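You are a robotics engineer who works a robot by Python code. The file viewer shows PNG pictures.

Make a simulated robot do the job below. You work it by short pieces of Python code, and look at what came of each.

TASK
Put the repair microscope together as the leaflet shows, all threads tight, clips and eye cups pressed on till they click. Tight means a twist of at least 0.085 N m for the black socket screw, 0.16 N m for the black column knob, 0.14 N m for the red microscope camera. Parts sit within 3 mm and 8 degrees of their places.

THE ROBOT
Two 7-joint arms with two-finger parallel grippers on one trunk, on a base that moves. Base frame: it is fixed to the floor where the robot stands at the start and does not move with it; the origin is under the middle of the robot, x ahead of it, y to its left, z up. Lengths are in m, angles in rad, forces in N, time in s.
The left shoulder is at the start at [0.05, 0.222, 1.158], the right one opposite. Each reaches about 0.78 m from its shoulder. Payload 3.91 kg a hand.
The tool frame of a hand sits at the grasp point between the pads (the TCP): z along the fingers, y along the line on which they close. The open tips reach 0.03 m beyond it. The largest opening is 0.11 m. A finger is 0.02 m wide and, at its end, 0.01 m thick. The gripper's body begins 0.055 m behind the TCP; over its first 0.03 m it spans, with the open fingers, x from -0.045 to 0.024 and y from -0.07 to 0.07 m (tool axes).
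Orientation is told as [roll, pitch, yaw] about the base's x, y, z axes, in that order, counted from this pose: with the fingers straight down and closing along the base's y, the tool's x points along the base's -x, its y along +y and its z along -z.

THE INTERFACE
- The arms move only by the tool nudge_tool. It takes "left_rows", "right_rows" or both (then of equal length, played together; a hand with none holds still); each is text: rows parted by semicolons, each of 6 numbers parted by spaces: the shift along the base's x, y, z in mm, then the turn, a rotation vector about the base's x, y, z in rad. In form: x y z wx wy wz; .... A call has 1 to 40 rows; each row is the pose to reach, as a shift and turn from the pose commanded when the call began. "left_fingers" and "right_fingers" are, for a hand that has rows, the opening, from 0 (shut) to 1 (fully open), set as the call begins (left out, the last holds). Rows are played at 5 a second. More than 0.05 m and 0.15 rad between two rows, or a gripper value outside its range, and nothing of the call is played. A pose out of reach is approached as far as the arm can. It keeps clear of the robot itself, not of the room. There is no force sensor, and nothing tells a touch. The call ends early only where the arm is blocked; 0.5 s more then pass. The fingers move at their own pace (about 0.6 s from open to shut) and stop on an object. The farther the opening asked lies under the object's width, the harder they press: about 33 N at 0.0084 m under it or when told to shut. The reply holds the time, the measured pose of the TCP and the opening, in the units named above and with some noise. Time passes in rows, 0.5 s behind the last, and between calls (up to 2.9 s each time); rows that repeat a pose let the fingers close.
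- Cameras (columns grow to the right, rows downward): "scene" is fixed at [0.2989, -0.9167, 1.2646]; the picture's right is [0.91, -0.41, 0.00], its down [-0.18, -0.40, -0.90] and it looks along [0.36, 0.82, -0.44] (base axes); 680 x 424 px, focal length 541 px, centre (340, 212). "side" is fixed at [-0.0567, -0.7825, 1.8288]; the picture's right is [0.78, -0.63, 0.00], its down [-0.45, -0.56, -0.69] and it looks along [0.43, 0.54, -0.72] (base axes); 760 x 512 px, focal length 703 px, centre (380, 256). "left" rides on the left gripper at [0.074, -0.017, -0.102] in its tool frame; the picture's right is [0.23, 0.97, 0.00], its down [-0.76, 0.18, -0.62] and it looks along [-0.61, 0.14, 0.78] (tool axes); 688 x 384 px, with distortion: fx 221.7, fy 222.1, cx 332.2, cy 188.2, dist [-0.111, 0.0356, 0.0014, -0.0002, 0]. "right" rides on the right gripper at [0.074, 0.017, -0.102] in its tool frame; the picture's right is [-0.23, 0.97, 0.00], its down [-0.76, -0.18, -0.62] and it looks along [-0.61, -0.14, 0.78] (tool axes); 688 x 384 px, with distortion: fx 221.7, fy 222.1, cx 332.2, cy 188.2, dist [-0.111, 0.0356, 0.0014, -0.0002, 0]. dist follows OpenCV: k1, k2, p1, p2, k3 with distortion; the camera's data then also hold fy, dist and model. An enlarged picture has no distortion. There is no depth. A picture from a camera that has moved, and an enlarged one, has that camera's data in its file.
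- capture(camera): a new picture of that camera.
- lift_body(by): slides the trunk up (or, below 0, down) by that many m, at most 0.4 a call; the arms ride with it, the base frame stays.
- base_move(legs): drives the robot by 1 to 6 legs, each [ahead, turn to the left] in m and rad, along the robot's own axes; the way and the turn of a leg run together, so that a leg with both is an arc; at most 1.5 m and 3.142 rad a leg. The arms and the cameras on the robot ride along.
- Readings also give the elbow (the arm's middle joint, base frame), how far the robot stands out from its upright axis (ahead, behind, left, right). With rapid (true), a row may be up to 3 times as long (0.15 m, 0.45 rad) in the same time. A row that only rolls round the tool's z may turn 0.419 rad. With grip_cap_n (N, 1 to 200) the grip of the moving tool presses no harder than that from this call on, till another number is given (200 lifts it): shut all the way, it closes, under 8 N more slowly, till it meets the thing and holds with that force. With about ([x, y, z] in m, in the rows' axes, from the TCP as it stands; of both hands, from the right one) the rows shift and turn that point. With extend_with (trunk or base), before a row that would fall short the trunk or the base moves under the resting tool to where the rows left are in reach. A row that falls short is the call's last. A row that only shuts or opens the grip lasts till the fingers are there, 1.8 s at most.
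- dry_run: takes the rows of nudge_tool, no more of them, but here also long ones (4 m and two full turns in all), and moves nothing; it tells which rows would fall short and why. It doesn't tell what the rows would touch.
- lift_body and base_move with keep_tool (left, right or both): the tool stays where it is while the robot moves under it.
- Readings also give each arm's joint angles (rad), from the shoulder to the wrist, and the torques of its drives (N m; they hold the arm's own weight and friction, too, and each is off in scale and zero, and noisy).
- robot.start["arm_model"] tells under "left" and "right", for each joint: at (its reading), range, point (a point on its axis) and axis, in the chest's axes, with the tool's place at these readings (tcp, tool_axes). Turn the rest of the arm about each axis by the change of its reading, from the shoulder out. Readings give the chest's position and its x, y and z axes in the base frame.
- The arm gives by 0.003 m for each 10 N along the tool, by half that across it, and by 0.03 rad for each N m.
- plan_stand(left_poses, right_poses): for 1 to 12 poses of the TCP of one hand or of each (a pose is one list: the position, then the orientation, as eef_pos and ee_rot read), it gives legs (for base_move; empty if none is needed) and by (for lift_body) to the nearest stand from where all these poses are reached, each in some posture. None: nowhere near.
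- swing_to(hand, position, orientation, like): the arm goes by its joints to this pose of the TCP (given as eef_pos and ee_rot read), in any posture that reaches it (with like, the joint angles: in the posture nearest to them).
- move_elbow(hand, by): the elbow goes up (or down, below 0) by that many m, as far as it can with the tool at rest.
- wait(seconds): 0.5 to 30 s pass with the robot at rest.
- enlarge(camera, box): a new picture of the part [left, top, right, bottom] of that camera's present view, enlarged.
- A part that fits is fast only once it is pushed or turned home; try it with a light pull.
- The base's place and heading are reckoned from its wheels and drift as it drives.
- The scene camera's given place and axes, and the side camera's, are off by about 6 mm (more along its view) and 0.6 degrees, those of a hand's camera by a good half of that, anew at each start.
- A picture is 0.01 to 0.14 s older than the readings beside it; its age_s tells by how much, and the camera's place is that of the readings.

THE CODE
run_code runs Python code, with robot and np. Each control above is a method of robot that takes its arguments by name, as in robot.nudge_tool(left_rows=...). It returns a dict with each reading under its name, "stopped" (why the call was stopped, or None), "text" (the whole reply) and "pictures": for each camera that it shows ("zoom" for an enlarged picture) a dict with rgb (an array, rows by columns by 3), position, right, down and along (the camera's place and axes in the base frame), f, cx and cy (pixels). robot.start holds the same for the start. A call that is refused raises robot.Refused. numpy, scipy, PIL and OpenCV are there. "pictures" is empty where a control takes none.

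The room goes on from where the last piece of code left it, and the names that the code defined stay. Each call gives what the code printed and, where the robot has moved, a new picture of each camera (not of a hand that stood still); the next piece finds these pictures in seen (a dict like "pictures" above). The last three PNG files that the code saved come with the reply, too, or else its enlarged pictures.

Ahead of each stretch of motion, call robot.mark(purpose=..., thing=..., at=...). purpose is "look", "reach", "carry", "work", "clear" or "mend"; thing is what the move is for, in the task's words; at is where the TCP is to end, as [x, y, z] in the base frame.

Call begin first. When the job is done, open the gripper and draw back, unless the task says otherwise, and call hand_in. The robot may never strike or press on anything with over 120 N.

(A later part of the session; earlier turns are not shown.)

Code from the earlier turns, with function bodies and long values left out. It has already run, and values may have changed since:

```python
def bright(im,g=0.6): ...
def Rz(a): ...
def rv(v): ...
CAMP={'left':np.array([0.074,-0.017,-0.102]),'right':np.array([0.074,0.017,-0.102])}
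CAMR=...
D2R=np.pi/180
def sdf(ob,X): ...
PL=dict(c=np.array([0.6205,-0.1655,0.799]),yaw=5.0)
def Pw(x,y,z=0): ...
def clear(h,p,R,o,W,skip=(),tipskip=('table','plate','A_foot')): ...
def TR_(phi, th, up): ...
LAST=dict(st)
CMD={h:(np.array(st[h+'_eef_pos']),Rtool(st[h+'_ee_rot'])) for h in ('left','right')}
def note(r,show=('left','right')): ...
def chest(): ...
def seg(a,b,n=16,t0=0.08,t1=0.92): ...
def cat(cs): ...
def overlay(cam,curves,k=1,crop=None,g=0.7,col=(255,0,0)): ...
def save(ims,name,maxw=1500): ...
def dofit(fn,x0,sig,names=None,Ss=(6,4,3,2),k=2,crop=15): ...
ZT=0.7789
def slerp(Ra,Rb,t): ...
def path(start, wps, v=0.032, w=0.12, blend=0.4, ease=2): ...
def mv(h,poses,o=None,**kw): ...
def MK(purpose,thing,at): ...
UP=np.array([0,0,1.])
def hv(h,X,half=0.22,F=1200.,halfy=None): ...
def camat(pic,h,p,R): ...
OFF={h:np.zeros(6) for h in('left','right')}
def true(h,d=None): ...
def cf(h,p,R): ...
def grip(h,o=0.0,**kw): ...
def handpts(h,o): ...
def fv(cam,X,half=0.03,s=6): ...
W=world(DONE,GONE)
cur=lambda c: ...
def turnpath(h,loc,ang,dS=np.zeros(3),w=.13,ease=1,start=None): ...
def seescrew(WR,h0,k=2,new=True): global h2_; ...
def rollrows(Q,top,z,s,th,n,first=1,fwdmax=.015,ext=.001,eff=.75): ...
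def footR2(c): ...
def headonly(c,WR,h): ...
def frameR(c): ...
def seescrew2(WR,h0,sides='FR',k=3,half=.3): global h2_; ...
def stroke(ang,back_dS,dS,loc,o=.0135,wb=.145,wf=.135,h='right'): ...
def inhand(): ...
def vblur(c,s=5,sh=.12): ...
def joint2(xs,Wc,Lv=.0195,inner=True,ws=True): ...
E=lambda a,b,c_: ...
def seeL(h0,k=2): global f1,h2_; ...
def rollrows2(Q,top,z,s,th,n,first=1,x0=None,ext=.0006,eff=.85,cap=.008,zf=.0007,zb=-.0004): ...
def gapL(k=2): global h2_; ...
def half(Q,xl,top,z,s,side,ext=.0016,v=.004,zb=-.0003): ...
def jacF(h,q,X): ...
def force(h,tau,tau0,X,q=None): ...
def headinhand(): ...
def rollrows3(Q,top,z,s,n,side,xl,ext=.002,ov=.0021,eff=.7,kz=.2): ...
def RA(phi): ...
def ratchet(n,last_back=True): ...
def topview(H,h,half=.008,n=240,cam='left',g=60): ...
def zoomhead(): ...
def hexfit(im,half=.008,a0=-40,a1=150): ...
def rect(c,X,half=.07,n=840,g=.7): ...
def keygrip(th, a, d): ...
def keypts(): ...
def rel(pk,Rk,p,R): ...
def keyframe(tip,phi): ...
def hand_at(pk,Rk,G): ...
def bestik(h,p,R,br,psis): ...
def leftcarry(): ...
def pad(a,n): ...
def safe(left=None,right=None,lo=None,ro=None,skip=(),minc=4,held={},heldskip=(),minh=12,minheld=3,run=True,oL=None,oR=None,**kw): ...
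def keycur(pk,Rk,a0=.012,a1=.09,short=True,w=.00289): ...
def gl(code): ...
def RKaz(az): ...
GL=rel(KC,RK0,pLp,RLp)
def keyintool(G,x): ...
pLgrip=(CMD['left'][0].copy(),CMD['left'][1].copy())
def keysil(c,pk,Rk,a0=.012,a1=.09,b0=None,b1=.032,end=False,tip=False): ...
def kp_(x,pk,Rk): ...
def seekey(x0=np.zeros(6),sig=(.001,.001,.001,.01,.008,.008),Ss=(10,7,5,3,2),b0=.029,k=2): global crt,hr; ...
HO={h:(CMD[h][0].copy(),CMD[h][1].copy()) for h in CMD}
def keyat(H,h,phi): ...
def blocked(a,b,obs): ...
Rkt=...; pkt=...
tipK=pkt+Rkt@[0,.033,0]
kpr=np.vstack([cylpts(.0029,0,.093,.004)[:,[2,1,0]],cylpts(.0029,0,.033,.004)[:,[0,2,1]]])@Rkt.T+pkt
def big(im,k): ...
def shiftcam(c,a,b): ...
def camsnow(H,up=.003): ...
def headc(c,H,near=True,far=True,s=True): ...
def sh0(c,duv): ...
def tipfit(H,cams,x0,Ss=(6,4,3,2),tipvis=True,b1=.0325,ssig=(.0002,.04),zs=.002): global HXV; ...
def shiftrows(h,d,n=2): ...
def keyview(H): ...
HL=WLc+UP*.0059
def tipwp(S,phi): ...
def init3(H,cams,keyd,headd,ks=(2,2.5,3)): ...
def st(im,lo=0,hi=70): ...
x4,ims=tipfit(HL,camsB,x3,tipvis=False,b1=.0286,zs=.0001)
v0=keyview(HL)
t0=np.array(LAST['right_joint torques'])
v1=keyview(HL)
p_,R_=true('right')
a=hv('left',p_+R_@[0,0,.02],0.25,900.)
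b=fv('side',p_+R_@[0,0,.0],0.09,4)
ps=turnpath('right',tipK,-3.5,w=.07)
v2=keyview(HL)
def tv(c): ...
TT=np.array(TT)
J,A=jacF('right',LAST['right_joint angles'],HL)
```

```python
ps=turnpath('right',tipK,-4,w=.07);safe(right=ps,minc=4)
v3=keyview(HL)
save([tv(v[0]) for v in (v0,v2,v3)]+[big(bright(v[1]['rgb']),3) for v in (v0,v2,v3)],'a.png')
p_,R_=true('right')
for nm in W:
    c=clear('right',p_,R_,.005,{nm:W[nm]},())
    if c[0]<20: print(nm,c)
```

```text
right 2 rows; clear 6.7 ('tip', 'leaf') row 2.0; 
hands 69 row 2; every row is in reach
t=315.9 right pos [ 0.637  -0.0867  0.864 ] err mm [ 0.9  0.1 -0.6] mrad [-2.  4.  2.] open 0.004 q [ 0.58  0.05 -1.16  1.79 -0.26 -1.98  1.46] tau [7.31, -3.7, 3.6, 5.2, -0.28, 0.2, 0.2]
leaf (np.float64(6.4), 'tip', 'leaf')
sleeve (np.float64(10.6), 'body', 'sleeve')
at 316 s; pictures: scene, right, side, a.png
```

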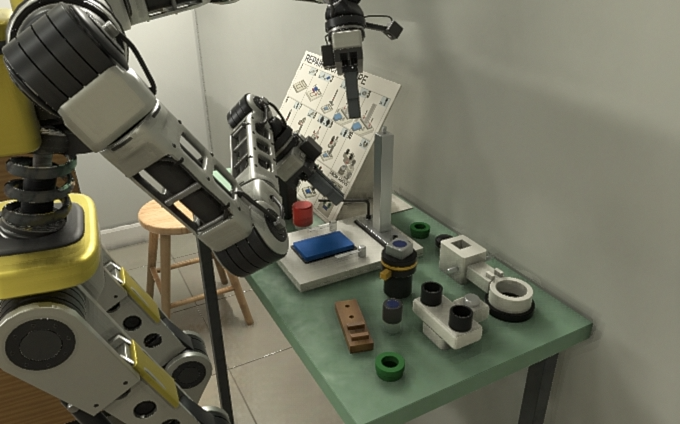

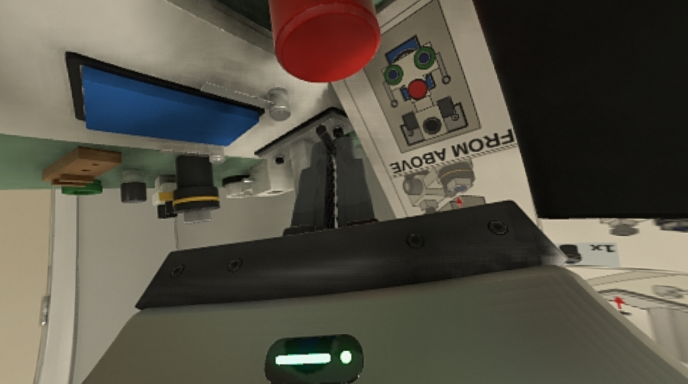

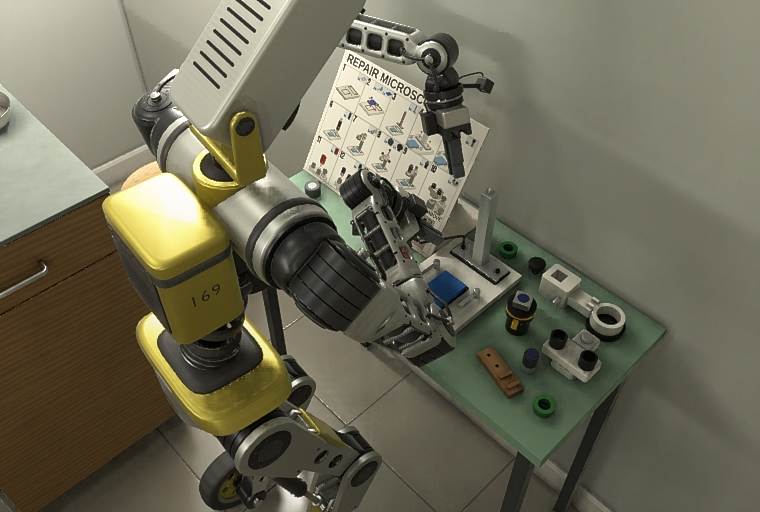

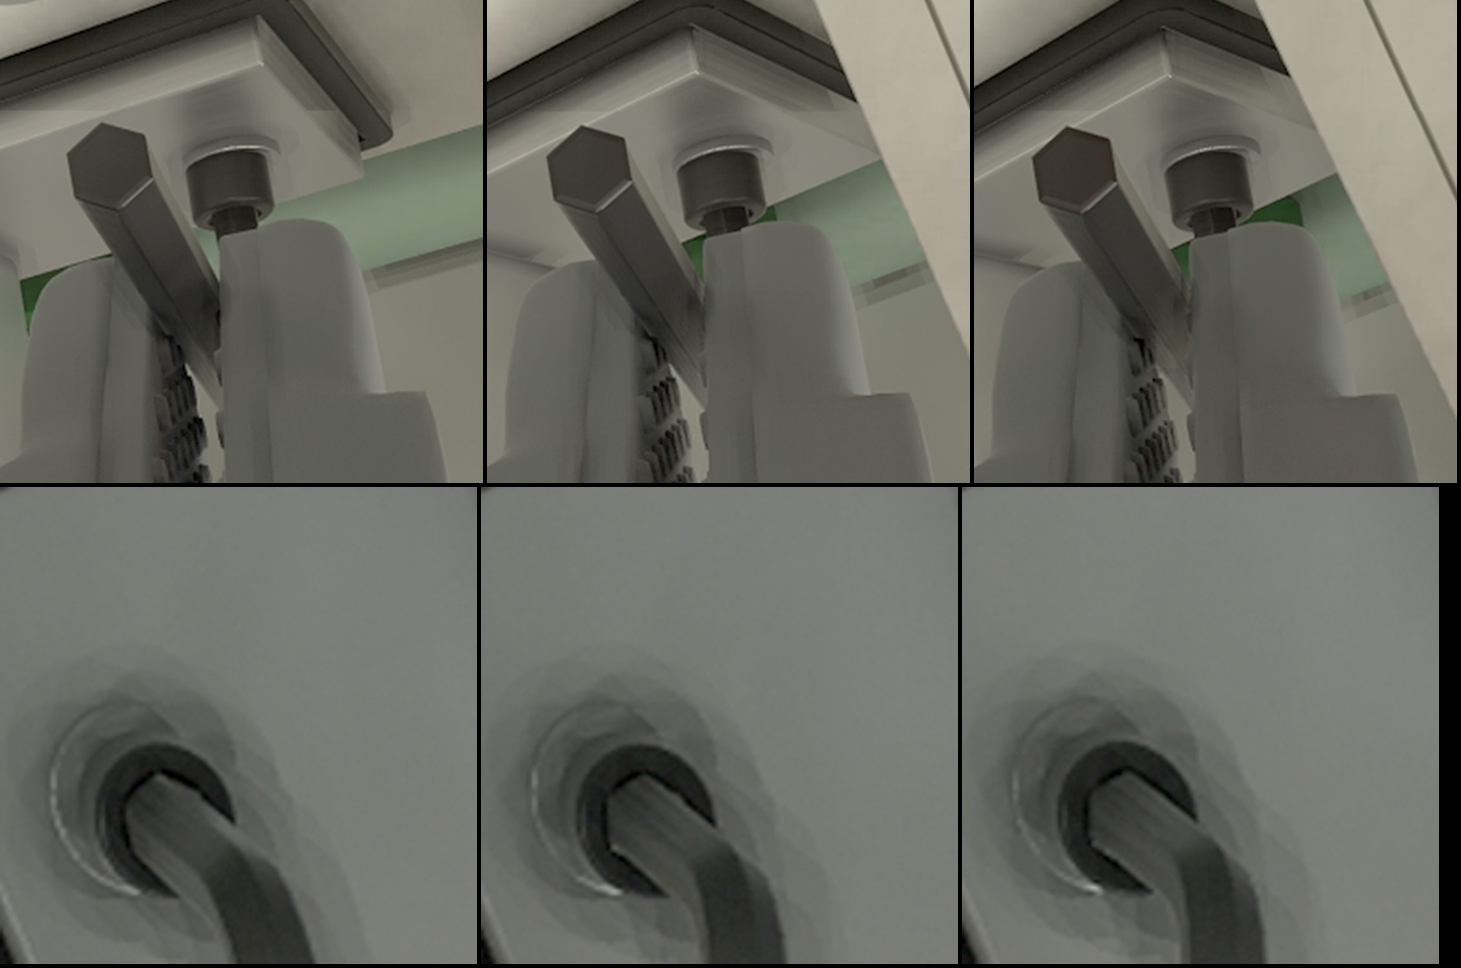

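```python
OFF['right'][:3]+=x4[:3]*0   # keep
ps=turnpath('right',tipK,5,w=.1,ease=0)
p1,R1=ps[-1];ps+=[(p1+UP*.004,R1)]
R2=Rz(4*D2R)@R1;S=p1+R1@tipK+UP*.014;ps+=[(S-R2@tipK,R2)]
pH,RH=HO['right']
pm=pH+np.array([.0,-.02,.012]);Rm=slerp(R2,RH,.55)
ps2=path(ps[-1],[(ps[-1][0]*.5+pH*.5+np.array([0,-.012,.018]),Rm),(pH,RH)],v=.025,w=.125,ease=1.5)
R_all=ps+ps2
pHL,RHL=HO['left'];pre=pHL-RHL[:,2]*.022
L_all=path(CMD['left'],[(pHL-RHL[:,2]*.07+UP*.01,slerp(CMD['left'][1],RHL,.9)),(pre,RHL)],v=.02,w=.1)
L_all=[CMD['left']]*(len(R_all)+1-len(L_all))+L_all
print(len(R_all),len(L_all))
safe(left=L_all,right=R_all,held={'right':kpr},heldskip=('A_scrL','A_foot'),run=False,minh=8)
from scipy.spatial import cKDTree
XL=np.vstack(list(handpts('left',.016).values()))
print([round(cKDTree(XL@a[1].T+a[0]).query(kpr@b[1].T+b[0])[0].min()*1000) for a,b in zip(L_all,pad(R_all,len(L_all)))])
print([clear('right',p+OFF['right'][:3],R,.005,W)[0] for p,R in R_all])
```

```text
13 14
left 14 rows; clear 36.6 ('finger', 'sleeve') row 14.0; 
right 14 rows; clear 8.2 ('tip', 'leaf') row 0.5; held (-3.0, 'leaf', 9.0); 
hands 16 row 14; every row is in reach
checked only
[143, 139, 130, 127, 116, 106, 98, 91, 87, 78, 61, 38, 22, 18]
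[np.float64(9.5), np.float64(11.4), np.float64(18.6), np.float64(20.7), np.float64(27.9), np.float64(35.6), np.float64(43.9), np.float64(51.3), np.float64(55.5), np.float64(50.8), np.float64(46.3), np.float64(44.2), np.float64(41.5)]
at 316 s; pictures: scene, side
```

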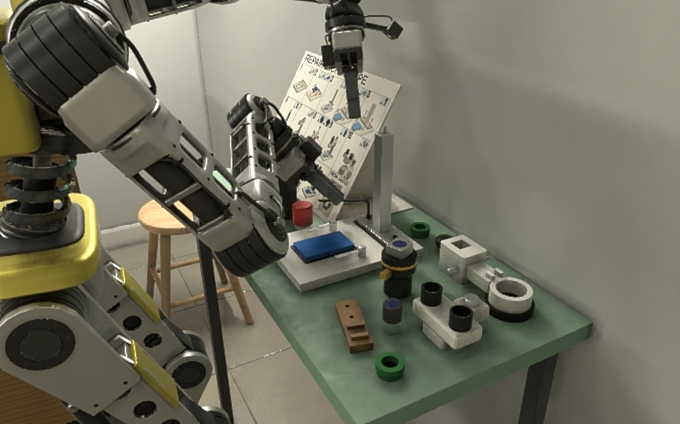

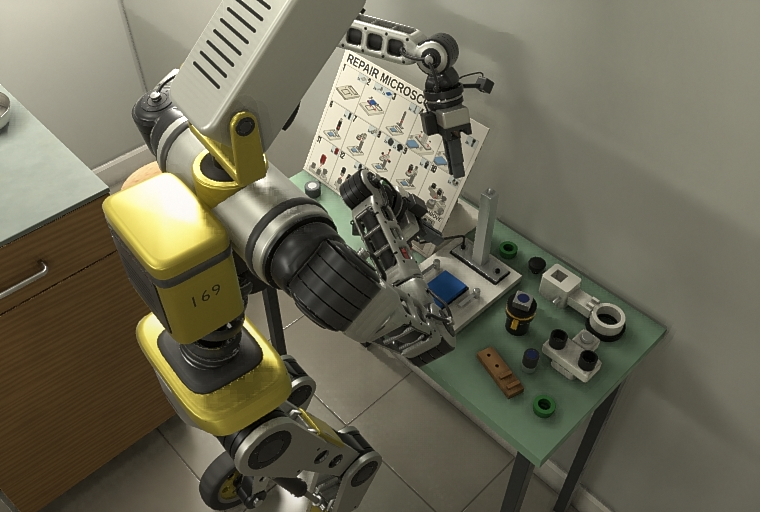

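```python
def heldclear(h,poses,pts,names=None,skip=()):
    out=[]
    for p,R in poses:
        X=pts@R.T+p+OFF[h][:3];out.append(min((round(float(1000*sdf(ob,X).min()),1),n) for n,ob in W.items() if n not in skip and (names is None or n in names)))
    return out
ps2=path(ps[-1],[(np.array([.592,-.108,.897]),slerp(R2,RH,.45)),(np.array([.578,-.090,.897]),slerp(R2,RH,.85)),(pH,RH)],v=.025,w=.125,ease=1.5)
R_all=ps+ps2
print(heldclear('right',R_all,kpr))
L_all=path(CMD['left'],[(pHL-RHL[:,2]*.07+UP*.01,slerp(CMD['left'][1],RHL,.9)),(pre,RHL)],v=.02,w=.1)
L_all=[CMD['left']]*(len(R_all)+1-len(L_all))+L_all
safe(left=L_all,right=R_all,held={'right':kpr},heldskip=('A_scrL','A_foot'),run=False,minh=8)
print([round(cKDTree(XL@a[1].T+a[0]).query(kpr@b[1].T+b[0])[0].min()*1000) for a,b in zip(L_all,pad(R_all,len(L_all)))])
```

```text
[(-3.1, 'A_scrL'), (0.9, 'A_scrL'), (10.9, 'A_scrL'), (12.8, 'A_scrL'), (19.9, 'A_scrL'), (19.6, 'leaf'), (13.3, 'leaf'), (8.4, 'leaf'), (10.5, 'leaf'), (15.6, 'leaf'), (20.3, 'leaf'), (19.3, 'leaf'), (18.7, 'leaf')]
left 14 rows; clear 36.6 ('finger', 'sleeve') row 14.0; 
right 14 rows; clear 8.2 ('tip', 'leaf') row 0.5; held (8.1, 'leaf', 8.5); 
hands 16 row 14; every row is in reach
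checked only
[143, 139, 130, 127, 119, 110, 104, 98, 92, 82, 62, 38, 22, 18]
at 316 s; pictures: scene, side
```

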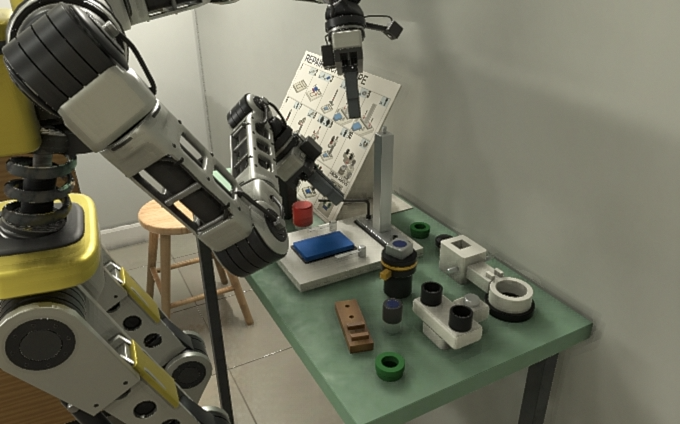

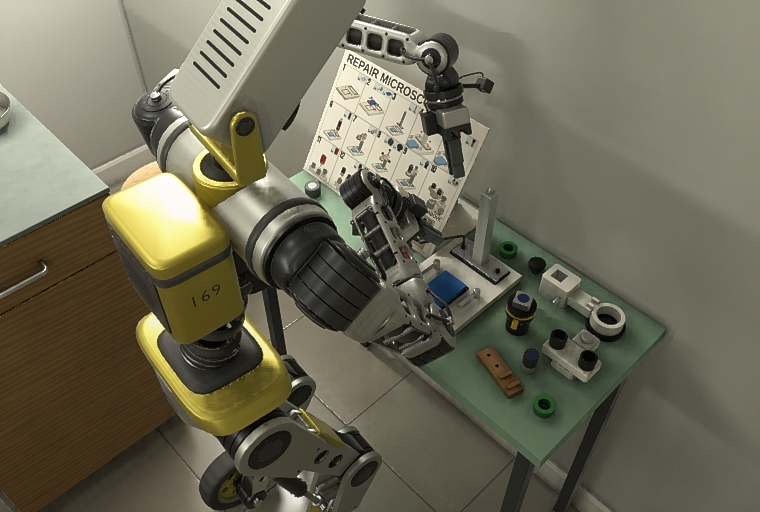

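```python
ps=turnpath('right',tipK,4.5,w=.1,ease=0)
p1,R1=ps[-1];ps+=[(p1+UP*.004,R1),(p1+UP*.013,R1)]
ps2=path(ps[-1],[(np.array([.590,-.114,.897]),slerp(R1,RH,.47)),(np.array([.577,-.092,.897]),slerp(R1,RH,.85)),(pH,RH)],v=.025,w=.125,ease=1.5)
R_all=ps+ps2;print(heldclear('right',R_all,kpr))
L_all=path(CMD['left'],[(pHL-RHL[:,2]*.07+UP*.01,slerp(CMD['left'][1],RHL,.9)),(pre,RHL)],v=.02,w=.1)
L_all=[CMD['left']]*(len(R_all)+1-len(L_all))+L_all
MK('carry','hex key, back to the left hand',pH)
safe(left=L_all,right=R_all,held={'right':kpr},heldskip=('A_scrL','A_foot'),minh=8,minheld=9)
pR_,RR_=CMD['right'];pk_,Rk_=pR_+RR_@pkt,RR_@Rkt
hl=hv('left',pk_+Rk_@[.02,0,0],0.25,900.);cl=camat(hl,'left',*CMD['left'])
save([overlay(cl,keysil(cl,pk_,Rk_,a0=.008,a1=.05,b0=.01),2)],'a.png')
```

```text
[(-3.1, 'A_scrL'), (0.9, 'A_scrL'), (9.9, 'A_scrL'), (11.7, 'A_scrL'), (18.4, 'A_scrL'), (24.6, 'leaf'), (20.5, 'leaf'), (15.3, 'leaf'), (12.4, 'leaf'), (16.4, 'leaf'), (21.0, 'leaf'), (19.5, 'leaf'), (18.7, 'leaf')]
left 14 rows; clear 36.6 ('finger', 'sleeve') row 14.0; 
right 14 rows; clear 8.1 ('tip', 'leaf') row 0.5; held (12.4, 'leaf', 9.0); 
hands 16 row 14; every row is in reach
t=319.0 left pos [ 0.6285 -0.036   0.9311] err mm [ 0.4 -1.2  0.6] mrad [-2.  1. -4.] open 0.0159 q [ 1.57  0.76 -1.84  2.01 -1.61  0.63  1.03] tau [10.96, -0.75, 6.41, 0.5, -0.01, -0.91, 0.11]
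t=319.0 right pos [ 0.5822 -0.0791  0.8936] err mm [-1.2  0.1  0.3] mrad [-1.  0.  3.] open 0.004 q [ 0.23  0.6  -1.18  2.23 -0.67 -0.86  2.06] tau [4.43, 1.09, 3.26, 6.37, -0.46, 0.33, 0.06]
at 319 s; pictures: scene, right, left, side, a.png
```

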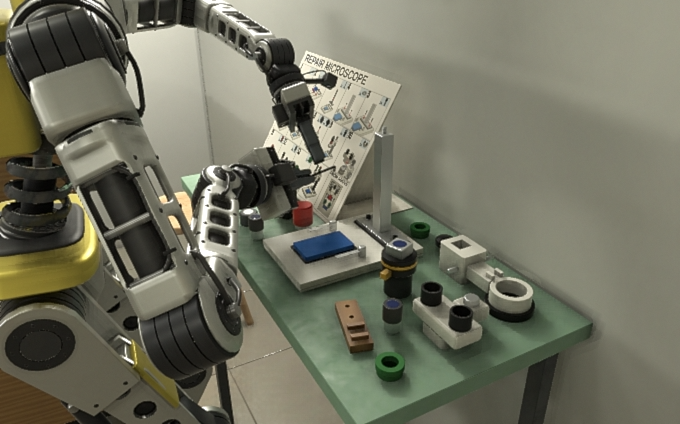

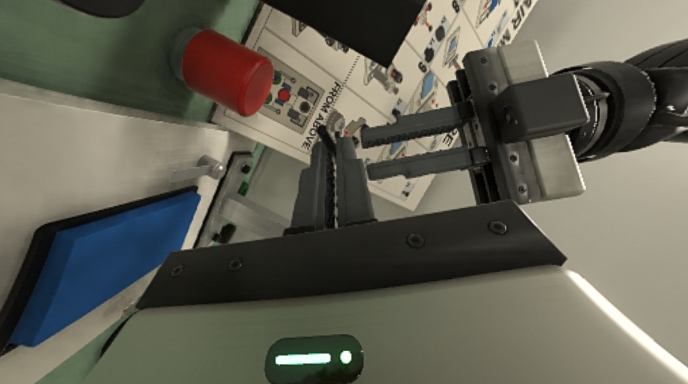

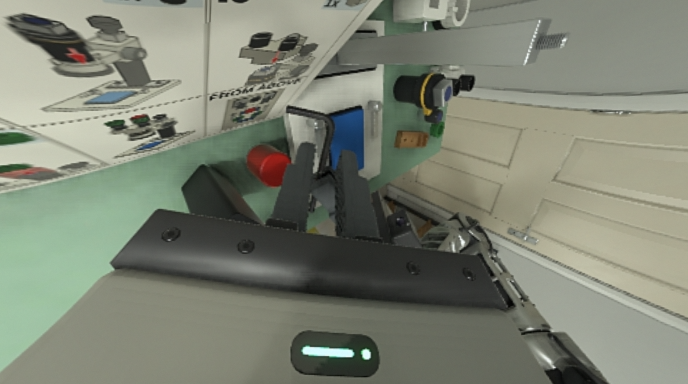

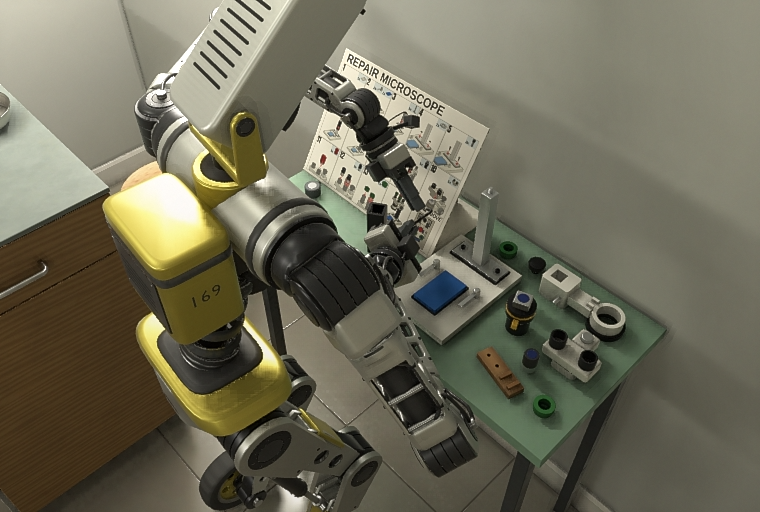

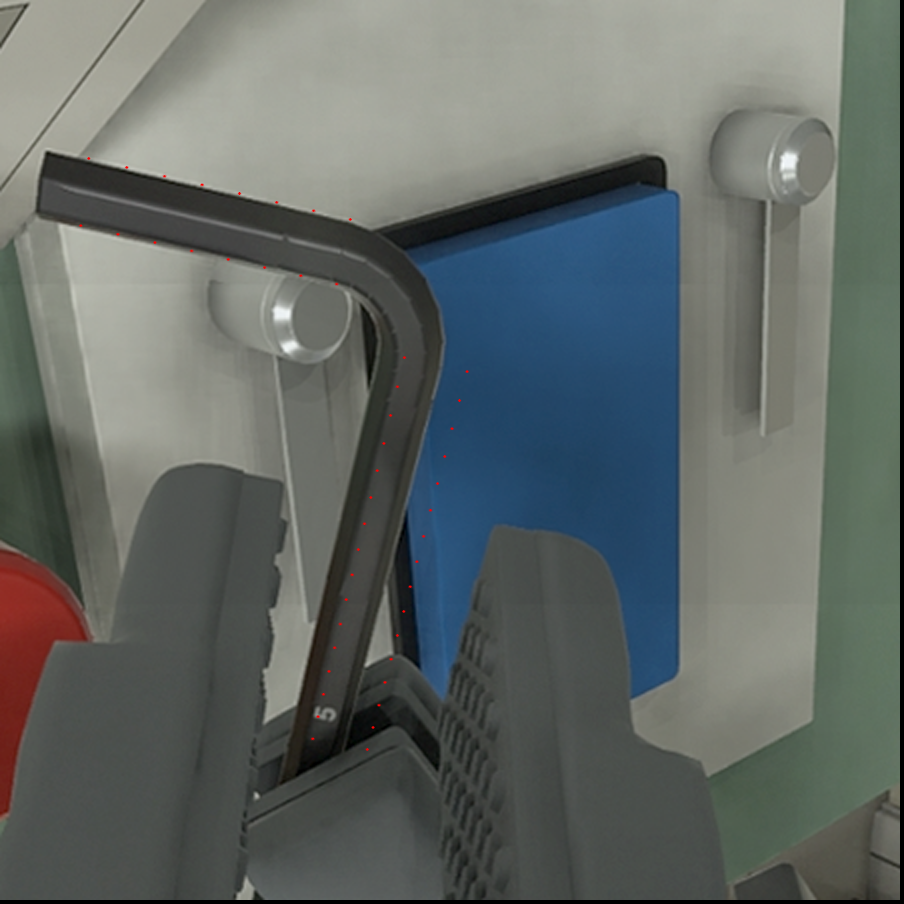

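```python
pL_,RL_=CMD['left']
def fn(x):
    pk=pk_+RL_@x[:3];Rk=rv(RL_@x[3:6])@Rk_
    return [(cl,cat(keysil(cl,pk,Rk,a0=.01,a1=.048,b0=.01)+[seg(pk+Rk@[.0029,.033,0],pk+Rk@[.0014,.033,-.0025],3)]))]
x,im=dofit(fn,[0,-.0025,0,0,0,0],[.002,.002,.001,.01,.01,.01],'x y z rx ry rz',Ss=(8,5,3,2),k=2,crop=40)
print('key in left tool frame at the hand-over pose',RHL.T@(pk_+RL_@x[:3]+Rk_@[.02,0,0]-pHL))
f=fv('scene',pk_+Rk_@[.02,0,0]+UP*.01,.05);g=fv('side',pk_+Rk_@[.02,0,0]+UP*.01,.05)
tips=[seg(pL_+RL_@[sx*.01,sy*.008,.03],pL_+RL_@[sx*.01,sy*.008,.0],6,0,1) for sx in(1,-1) for sy in (1,-1)]
save(im+[overlay(c,keysil(c,pk_,Rk_,a0=.008,a1=.05,b0=.01)+tips,1.5) for c in (f,g)],'a.png')
```

```text
{'inl': 0.86, 'rms': 0.47} x=-0.0002 y=-0.0024 z=0.0001 rx=-0.0001 ry=0.0010 rz=-0.0021
key in left tool frame at the hand-over pose [0.0014 0.0005 0.0274]
at 319 s; pictures: a.png
```

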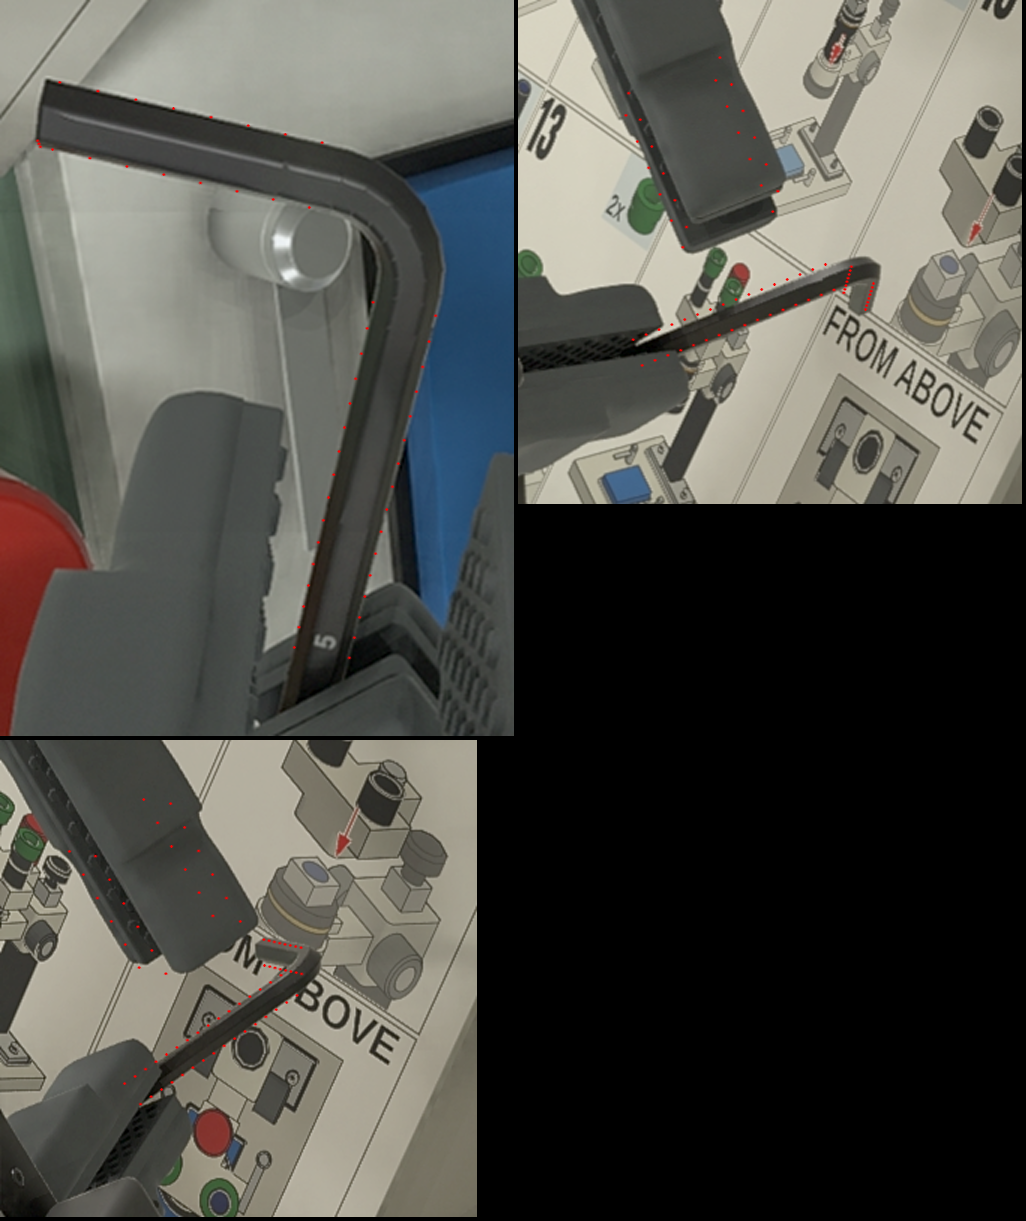

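```python
MK('reach','hex key, taken over by the left hand',pHL)
pg=pHL+RHL@np.array([0.0005,.0003,.0003])
mv('left',path(CMD['left'],[(pg,RHL)],v=.012,ease=1))
grip('left',0.0)
hl=hv('left',pg+RHL@[0,0,.03],0.2,1000.);f=fv('scene',pg+RHL@[0,0,.028],.04)
save([big(bright(hl['rgb']),1.5),big(bright(f['rgb']),2)],'a.png')
```

```text
t=320.0 left pos [ 0.6332 -0.0499  0.914 ] err mm [ 1.2 -1.   0.3] mrad [-2. -0.  6.] open 0.0159 q [ 1.53  0.7  -1.86  1.96 -1.68  0.6   1.08] tau [11.5, -0.74, 6.26, 0.87, -0.02, -0.96, 0.06]
t=320.6 left pos [ 0.633 -0.05   0.914] err mm [ 1.  -1.1  0.3] mrad [-5.  1.  7.] open 0.0047 q [ 1.53  0.7  -1.86  1.96 -1.68  0.6   1.08] tau [11.29, -0.19, 6.33, 0.48, 0.03, -0.84, -0.01]
at 321 s; pictures: scene, left, side, a.png
```

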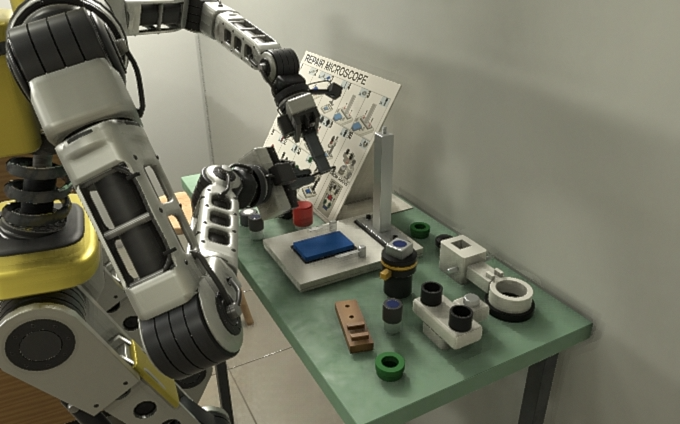

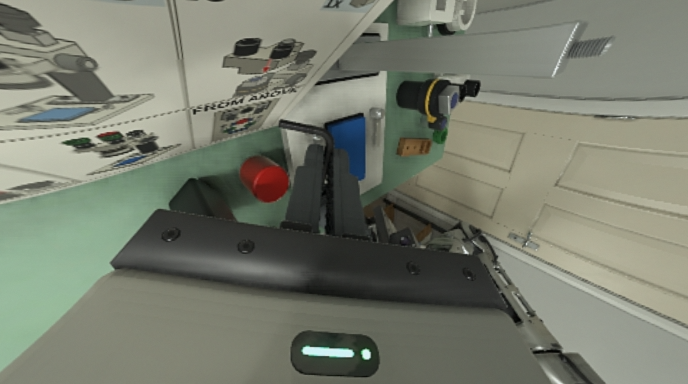

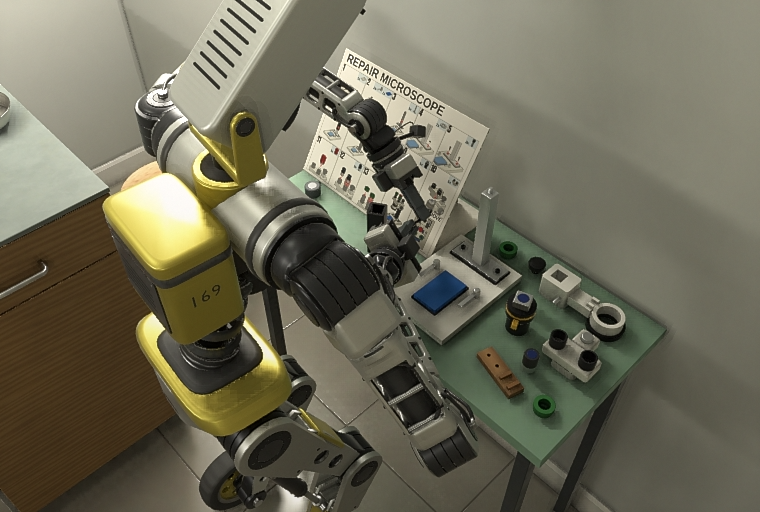

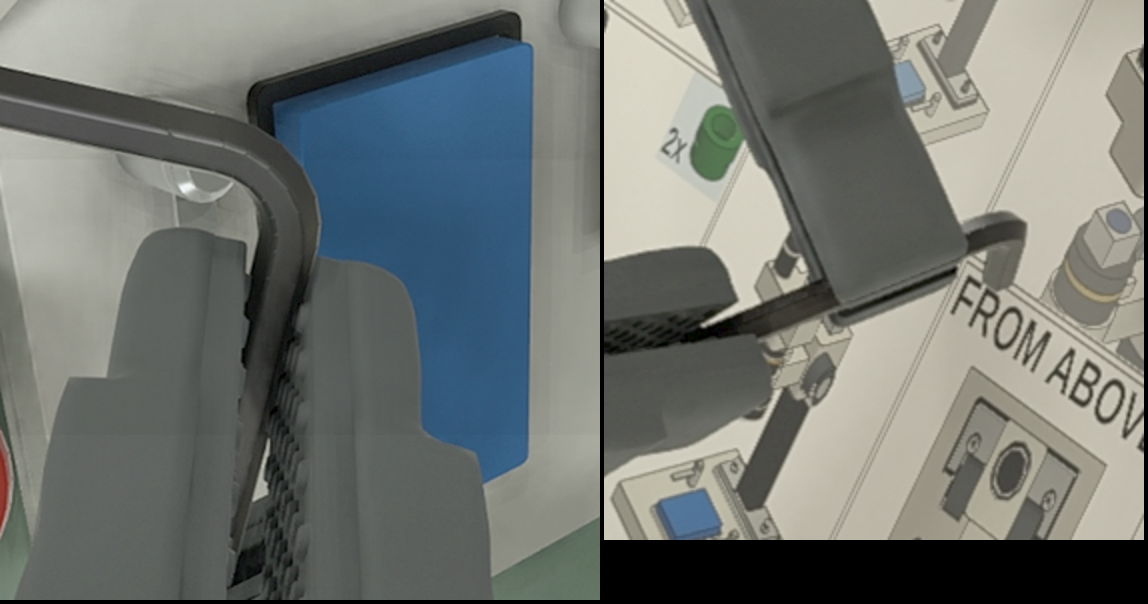

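```python
ch=chest();print(W['sleeve'],ch)
SV=W['sleeve']['p'].copy();SV[2]=ZT;svy=37.3
for th in (40,45,50,55,60):
    for hg in (.06,.07,.08,.09):
        loc=np.array([0,0,.014]);R=TR_(180+svy,th,0);p=SV+UP*hg-R@loc
        c1=clear('right',p,R,.056,W,('sleeve',));c1b=clear('right',p,R,.056,{'s':W['sleeve']});k1=bestik('right',p,R,-1,np.arange(-40,41,10))
        R2=TR_(180+PL['yaw'],th,0);p2=Pw(.08,0,.0083+hg)-R2@loc;c2=clear('right',p2,R2,.056,W,('sleeve',));k2=bestik('right',p2,R2,-1,np.arange(-40,41,10));k3=bestik('right',p2+UP*.2,R2,-1,np.arange(-40,41,10))
        b=(Pw(.062,0,.0083)-p2)@R2;n=(b-CAMP['right'])@CAMR['right']
        print(th,hg,c1,c1b[0],c2,'view',np.round(n[:2]/n[2],2),[ (round(k[0],2),k[1],k[2]) if k else None for k in (k1,k2,k3)])
```

```text
{'k': 'box', 'p': array([0.5832, 0.0112, 0.8341]), 'R': array([[ 0.7955, -0.606 ,  0.    ],
       [ 0.606 ,  0.7955,  0.    ],
       [ 0.    ,  0.    ,  1.    ]]), 'h': array([0.018 , 0.018 , 0.0552])} (0.219, -0.0737, 1.1564, np.float64(0.006899890500127956))
40 0.06 (np.float64(12.4), 'tip', 'red') 10.0 (np.float64(8.0), 'body', 'A_column') view [-0.09 -0.56] [(np.float64(0.5), 4, -40), (np.float64(0.53), 4, -20), (np.float64(0.45), 4, 0)]
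40 0.07 (np.float64(17.7), 'tip', 'red') 10.0 (np.float64(8.0), 'body', 'A_column') view [-0.1  -0.62] [(np.float64(0.48), 4, -40), (np.float64(0.52), 4, -20), (np.float64(0.45), 4, 0)]
40 0.08 (np.float64(23.4), 'tip', 'red') 10.0 (np.float64(8.0), 'body', 'A_column') view [-0.11 -0.68] [(np.float64(0.47), 4, -40), (np.float64(0.5), 4, -20), (np.float64(0.46), 4, 0)]
40 0.09 (np.float64(30.8), 'tip', 'red') 10.0 (np.float64(9.2), 'body', 'A_column') view [-0.12 -0.74] [(np.float64(0.45), 4, -40), (np.float64(0.49), 4, -20), (np.float64(0.47), 4, 0)]
45 0.06 (np.float64(12.4), 'tip', 'red') 10.0 (np.float64(16.1), 'body', 'A_column') view [-0.1  -0.58] [(np.float64(0.48), 4, -40), (np.float64(0.5), 4, -40), (np.float64(0.39), 4, -9)]
45 0.07 (np.float64(18.3), 'tip', 'red') 10.0 (np.float64(16.1), 'body', 'A_column') view [-0.11 -0.65] [(np.float64(0.46), 4, -40), (np.float64(0.49), 4, -40), (np.float64(0.39), 4, -9)]
45 0.08 (np.float64(24.6), 'tip', 'red') 10.0 (np.float64(16.1), 'body', 'A_column') view [-0.12 -0.71] [(np.float64(0.44), 4, -40), (np.float64(0.47), 4, -40), (np.float64(0.4), 4, -9)]
45 0.09 (np.float64(31.8), 'tip', 'red') 10.0 (np.float64(16.3), 'body', 'A_column') view [-0.13 -0.78] [(np.float64(0.42), 4, -40), (np.float64(0.45), 4, -40), (np.float64(0.41), 4, -9)]
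50 0.06 (np.float64(12.2), 'tip', 'red') 10.0 (np.float64(16.5), 'finger', 'A_column') view [-0.11 -0.59] [(np.float64(0.47), 4, -40), (np.float64(0.48), 4, -40), (np.float64(0.33), 4, -9)]
50 0.07 (np.float64(18.8), 'tip', 'red') 10.0 (np.float64(16.5), 'finger', 'A_column') view [-0.12 -0.67] [(np.float64(0.45), 4, -40), (np.float64(0.46), 4, -40), (np.float64(0.34), 4, -9)]
50 0.08 (np.float64(25.7), 'tip', 'red') 10.0 (np.float64(16.5), 'finger', 'A_column') view [-0.13 -0.75] [(np.float64(0.42), 4, -40), (np.float64(0.45), 4, -40), (np.float64(0.35), 4, -9)]
50 0.09 (np.float64(33.0), 'tip', 'red') 10.0 (np.float64(16.5), 'finger', 'A_column') view [-0.15 -0.82] [(np.float64(0.4), 4, -40), (np.float64(0.43), 4, -40), (np.float64(0.35), 4, -9)]
55 0.06 (np.float64(11.0), 'finger', 'red') 10.0 (np.float64(16.5), 'tip', 'A_column') view [-0.11 -0.6 ] [(np.float64(0.47), 4, -40), (np.float64(0.48), 4, -40), (np.float64(0.29), 4, -20)]
55 0.07 (np.float64(19.1), 'tip', 'red') 10.0 (np.float64(16.5), 'tip', 'A_column') view [-0.13 -0.69] [(np.float64(0.44), 4, -40), (np.float64(0.45), 4, -40), (np.float64(0.29), 4, -20)]
55 0.08 (np.float64(26.5), 'tip', 'red') 10.0 (np.float64(16.5), 'tip', 'A_column') view [-0.15 -0.78] [(np.float64(0.42), 4, -40), (np.float64(0.43), 4, -40), (np.float64(0.3), 4, -20)]
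55 0.09 (np.float64(34.2), 'tip', 'red') 10.0 (np.float64(16.5), 'tip', 'A_column') view [-0.17 -0.86] [(np.float64(0.4), 4, -40), (np.float64(0.42), 4, -40), (np.float64(0.3), 4, -20)]
60 0.06 (np.float64(9.4), 'finger', 'red') 10.0 (np.float64(16.5), 'tip', 'A_column') view [-0.12 -0.61] [(np.float64(0.47), 4, -40), (np.float64(0.48), 4, -40), (np.float64(0.25), 4, -29)]
60 0.07 (np.float64(19.2), 'tip', 'red') 10.0 (np.float64(16.5), 'tip', 'A_column') view [-0.14 -0.7 ] [(np.float64(0.45), 4, -40), (np.float64(0.45), 4, -40), (np.float64(0.25), 4, -29)]
60 0.08 (np.float64(24.4), 'cam', 'eye1') 10.0 (np.float64(16.5), 'tip', 'A_column') view [-0.16 -0.8 ] [(np.float64(0.42), 4, -40), (np.float64(0.43), 4, -40), (np.float64(0.25), 4, -29)]
60 0.09 (np.float64(31.1), 'cam', 'eye1') 10.0 (np.float64(16.5), 'tip', 'A_column') view [-0.18 -0.9 ] [(np.float64(0.4), 4, -40), (np.float64(0.41), 4, -40), (np.float64(0.26), 4, -20)]
at 321 s; pictures: none, as the robot has not moved
```

```python
locS=np.array([0,0,.014]);HG=.065;RSg=TR_(180+svy,45,0);pSg=SV+UP*HG-RSg@locS
preS=pSg-RSg[:,2]*.055
pR0,RR0=CMD['right']
# key in left tool frame
Rkl=GL[1].T;pkl=-GL[1].T@GL[0];kpl=(kpr-pkt)@Rkt@Rkl.T+pkl
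print(kpl.min(0),kpl.max(0))
pG,RG=pLgrip
Lw=[(np.array([.585,.03,.975]),slerp(RHL,RG,.3)),(np.array([.515,.06,.905]),slerp(RHL,RG,.75)),(np.array([.475,.074,.855]),RG),(pG+UP*.012+[.002,0,0],RG)]
L_all=[CMD['left']]*2+path(CMD['left'],Lw,v=.028,w=.125)
Rw=[(np.array([.5781,-.1012,.9078]),RR0),(np.array([.56,-.085,.915]),slerp(RR0,RSg,.5)),cf('right',preS,RSg)]
Ra=path(CMD['right'],Rw[:1],v=.015,ease=1);Rb=path(Ra[-1],Rw[1:],v=.02,w=.11)
R_all=Ra+[Ra[-1]]*max(0,len(L_all)-len(Ra)-len(Rb))+Rb
print(len(L_all),len(Ra),len(Rb))
safe(left=L_all,right=R_all,oR=.056,held={'left':kpl},run=False,minh=3)
XR=np.vstack(list(handpts('right',.056).values()));XR0=np.vstack(list(handpts('right',.016).values()));XL=np.vstack(list(handpts('left',.005).values()))
n=max(len(L_all),len(R_all))
for nm,X in (('56',XR),('16',XR0)):
  print(nm,[round(cKDTree(X@b[1].T+b[0]).query(kpl@a[1].T+a[0])[0].min()*1000) for a,b in zip(pad(L_all,n),pad(R_all,n))])
  print(nm,[round(cKDTree(X@b[1].T+b[0]).query(XL@a[1].T+a[0])[0].min()*1000) for a,b in zip(pad(L_all,n),pad(R_all,n))])
print(heldclear('left',L_all,kpl))
```

```text
[-0.073  -0.033   0.0247] [0.0229 0.0029 0.0305]
18 3 13
left 18 rows; clear 23.6 ('tip', 'sleeve') row 10.0; held (11.4, 'table', 18.0); 
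right 18 rows; clear 5.2 ('tip', 'sleeve') row 16.5; 
hands 0 row 17; every row is in reach
checked only
56 [25, 29, 28, 26, 33, 47, 56, 60, 59, 61, 64, 67, 71, 71, 72, 79, 88, 91]
56 [10, 15, 19, 20, 23, 40, 52, 59, 62, 67, 74, 80, 63, 34, 5, 1, 0, 1]
16 [5, 14, 21, 27, 45, 63, 74, 78, 77, 78, 81, 85, 87, 87, 88, 94, 102, 105]
16 [12, 17, 23, 21, 37, 58, 71, 78, 81, 85, 92, 87, 63, 34, 5, 1, 2, 1]
[(20.4, 'leaf'), (20.4, 'leaf'), (24.3, 'leaf'), (21.0, 'sleeve'), (16.8, 'sleeve'), (26.4, 'sleeve'), (37.8, 'sleeve'), (40.4, 'sleeve'), (28.9, 'sleeve'), (16.0, 'sleeve'), (13.4, 'sleeve'), (22.7, 'sleeve'), (33.2, 'sleeve'), (43.7, 'sleeve'), (39.5, 'kA'), (31.7, 'kA'), (17.1, 'table'), (11.4, 'table')]
at 321 s; pictures: scene, side
```

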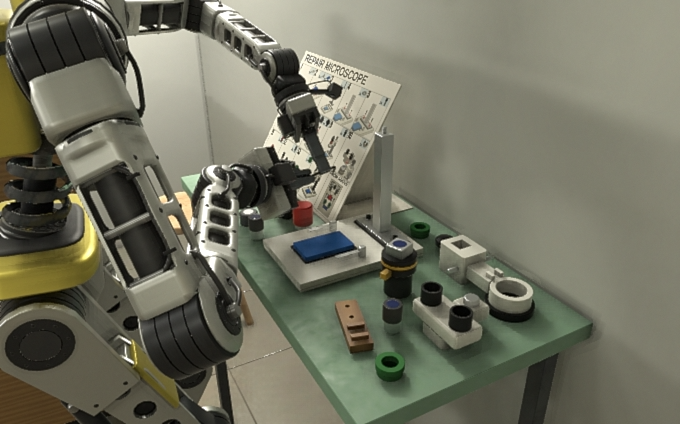

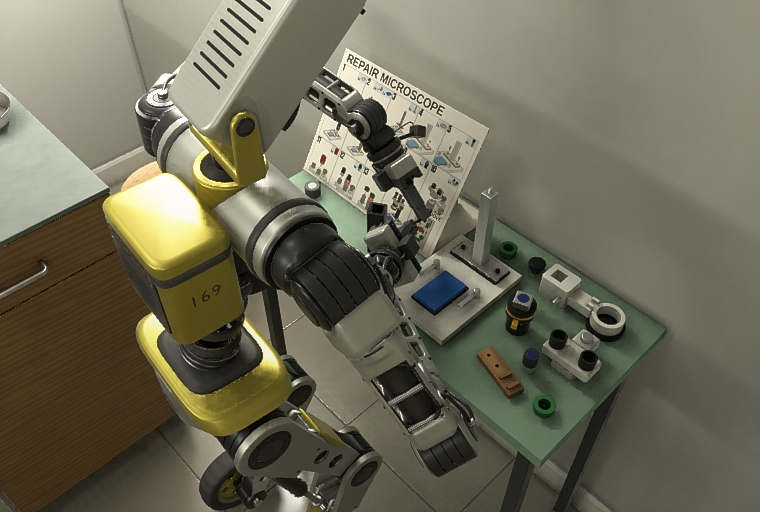

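```python
Rw2=[cf('right',preS+np.array([-.002,-.062,.012]),RSg)]
Rb=path(Ra[-1],Rw2,v=.02,w=.11)
R_all=Ra+[Ra[-1]]*2+Rb
print(len(L_all),len(R_all))
n=max(len(L_all),len(R_all))
print([round(cKDTree(XR@b[1].T+b[0]).query(XL@a[1].T+a[0])[0].min()*1000) for a,b in zip(pad(L_all,n),pad(R_all,n))])
b=R_all[-1];print(cKDTree(XR@b[1].T+b[0]).query(XL@RG.T+pG)[0].min())
ok=safe(left=L_all,right=R_all,oR=.056,held={'left':kpl},run=False,minh=8,minc=8)
```

```text
18 18
[10, 15, 19, 20, 23, 41, 54, 62, 66, 72, 81, 91, 82, 60, 37, 31, 37, 39]
0.037651361537958054
left 18 rows; clear 23.6 ('tip', 'sleeve') row 10.0; held (11.4, 'table', 18.0); 
right 18 rows; clear 30.6 ('tip', 'red') row 0.5; 
hands 10 row 1; every row is in reach
checked only
at 321 s; pictures: scene, side
```

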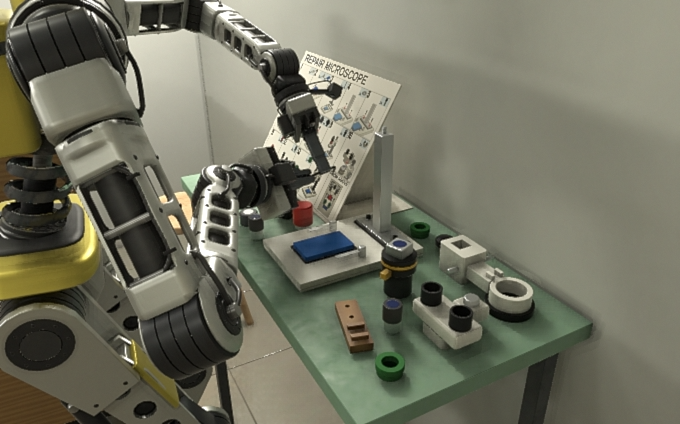

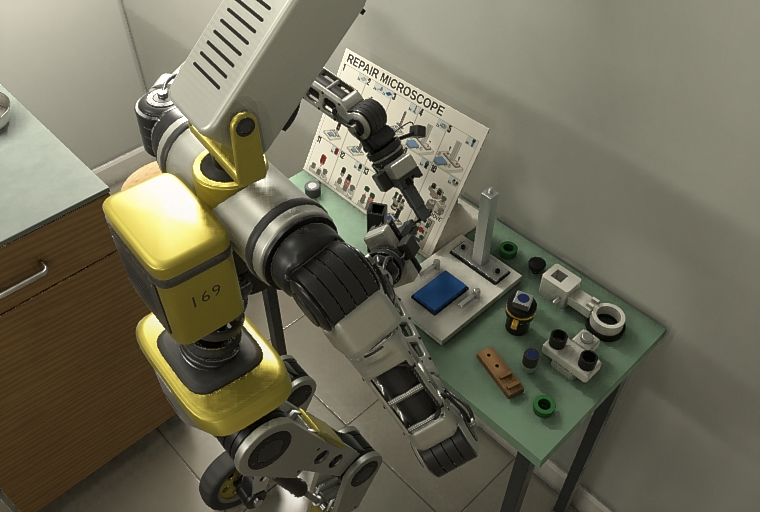

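```python
MK('clear','hex key, let go by the right hand',true('right')[0])
grip('right',.018)
MK('carry','hex key, back to its place',pG)
safe(left=L_all,right=R_all,ro=.056,held={'left':kpl},minh=8,minc=8)
pL_,RL_=true('left');pk_=pL_+RL_@pkl;Rk_=RL_@Rkl
f=fv('scene',pk_+Rk_@[.04,0,0],.06);g=fv('side',pk_+Rk_@[.04,0,0],.06);hl=hv('left',pk_+Rk_@[.02,0,0],.3,800.)
save([overlay(c,keysil(c,pk_,Rk_,a0=.008,a1=.09,b0=.01),1.3) for c in (f,g,camat(hl,'left',pL_,RL_))],'a.png')
```

```text
t=321.2 right pos [ 0.5823 -0.079   0.8938] err mm [-1.1  0.2  0.5] mrad [-1.  0.  3.] open 0.0178 q [ 0.23  0.6  -1.18  2.23 -0.67 -0.86  2.05] tau [3.87, 0.84, 3.46, 6.09, -0.49, 0.4, 0.09]
left 18 rows; clear 23.6 ('tip', 'sleeve') row 10.0; held (11.4, 'table', 18.0); 
right 18 rows; clear 30.6 ('tip', 'red') row 0.5; 
hands 10 row 1; every row is in reach
t=325.3 left pos [0.4546 0.0777 0.8221] err mm [ 1.3 -0.5  0.4] mrad [0. 9. 6.] open 0.0047 q [ 1.51  0.72 -2.2   2.4  -2.12  1.18  0.32] tau [8.61, -0.02, 3.92, 2.33, 0.14, -0.03, -0.02]
t=325.3 right pos [ 0.5405 -0.0831  0.9053] err mm [ 0.4 -0.4 -0.6] mrad [-0.  2. -2.] open 0.0557 q [ 0.86  0.61 -1.5   2.44  0.23 -1.4   1.08] tau [5.99, 0.7, 4.74, 3.92, -0.53, 0.41, 0.04]
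at 325 s; pictures: scene, right, left, side, a.png
```

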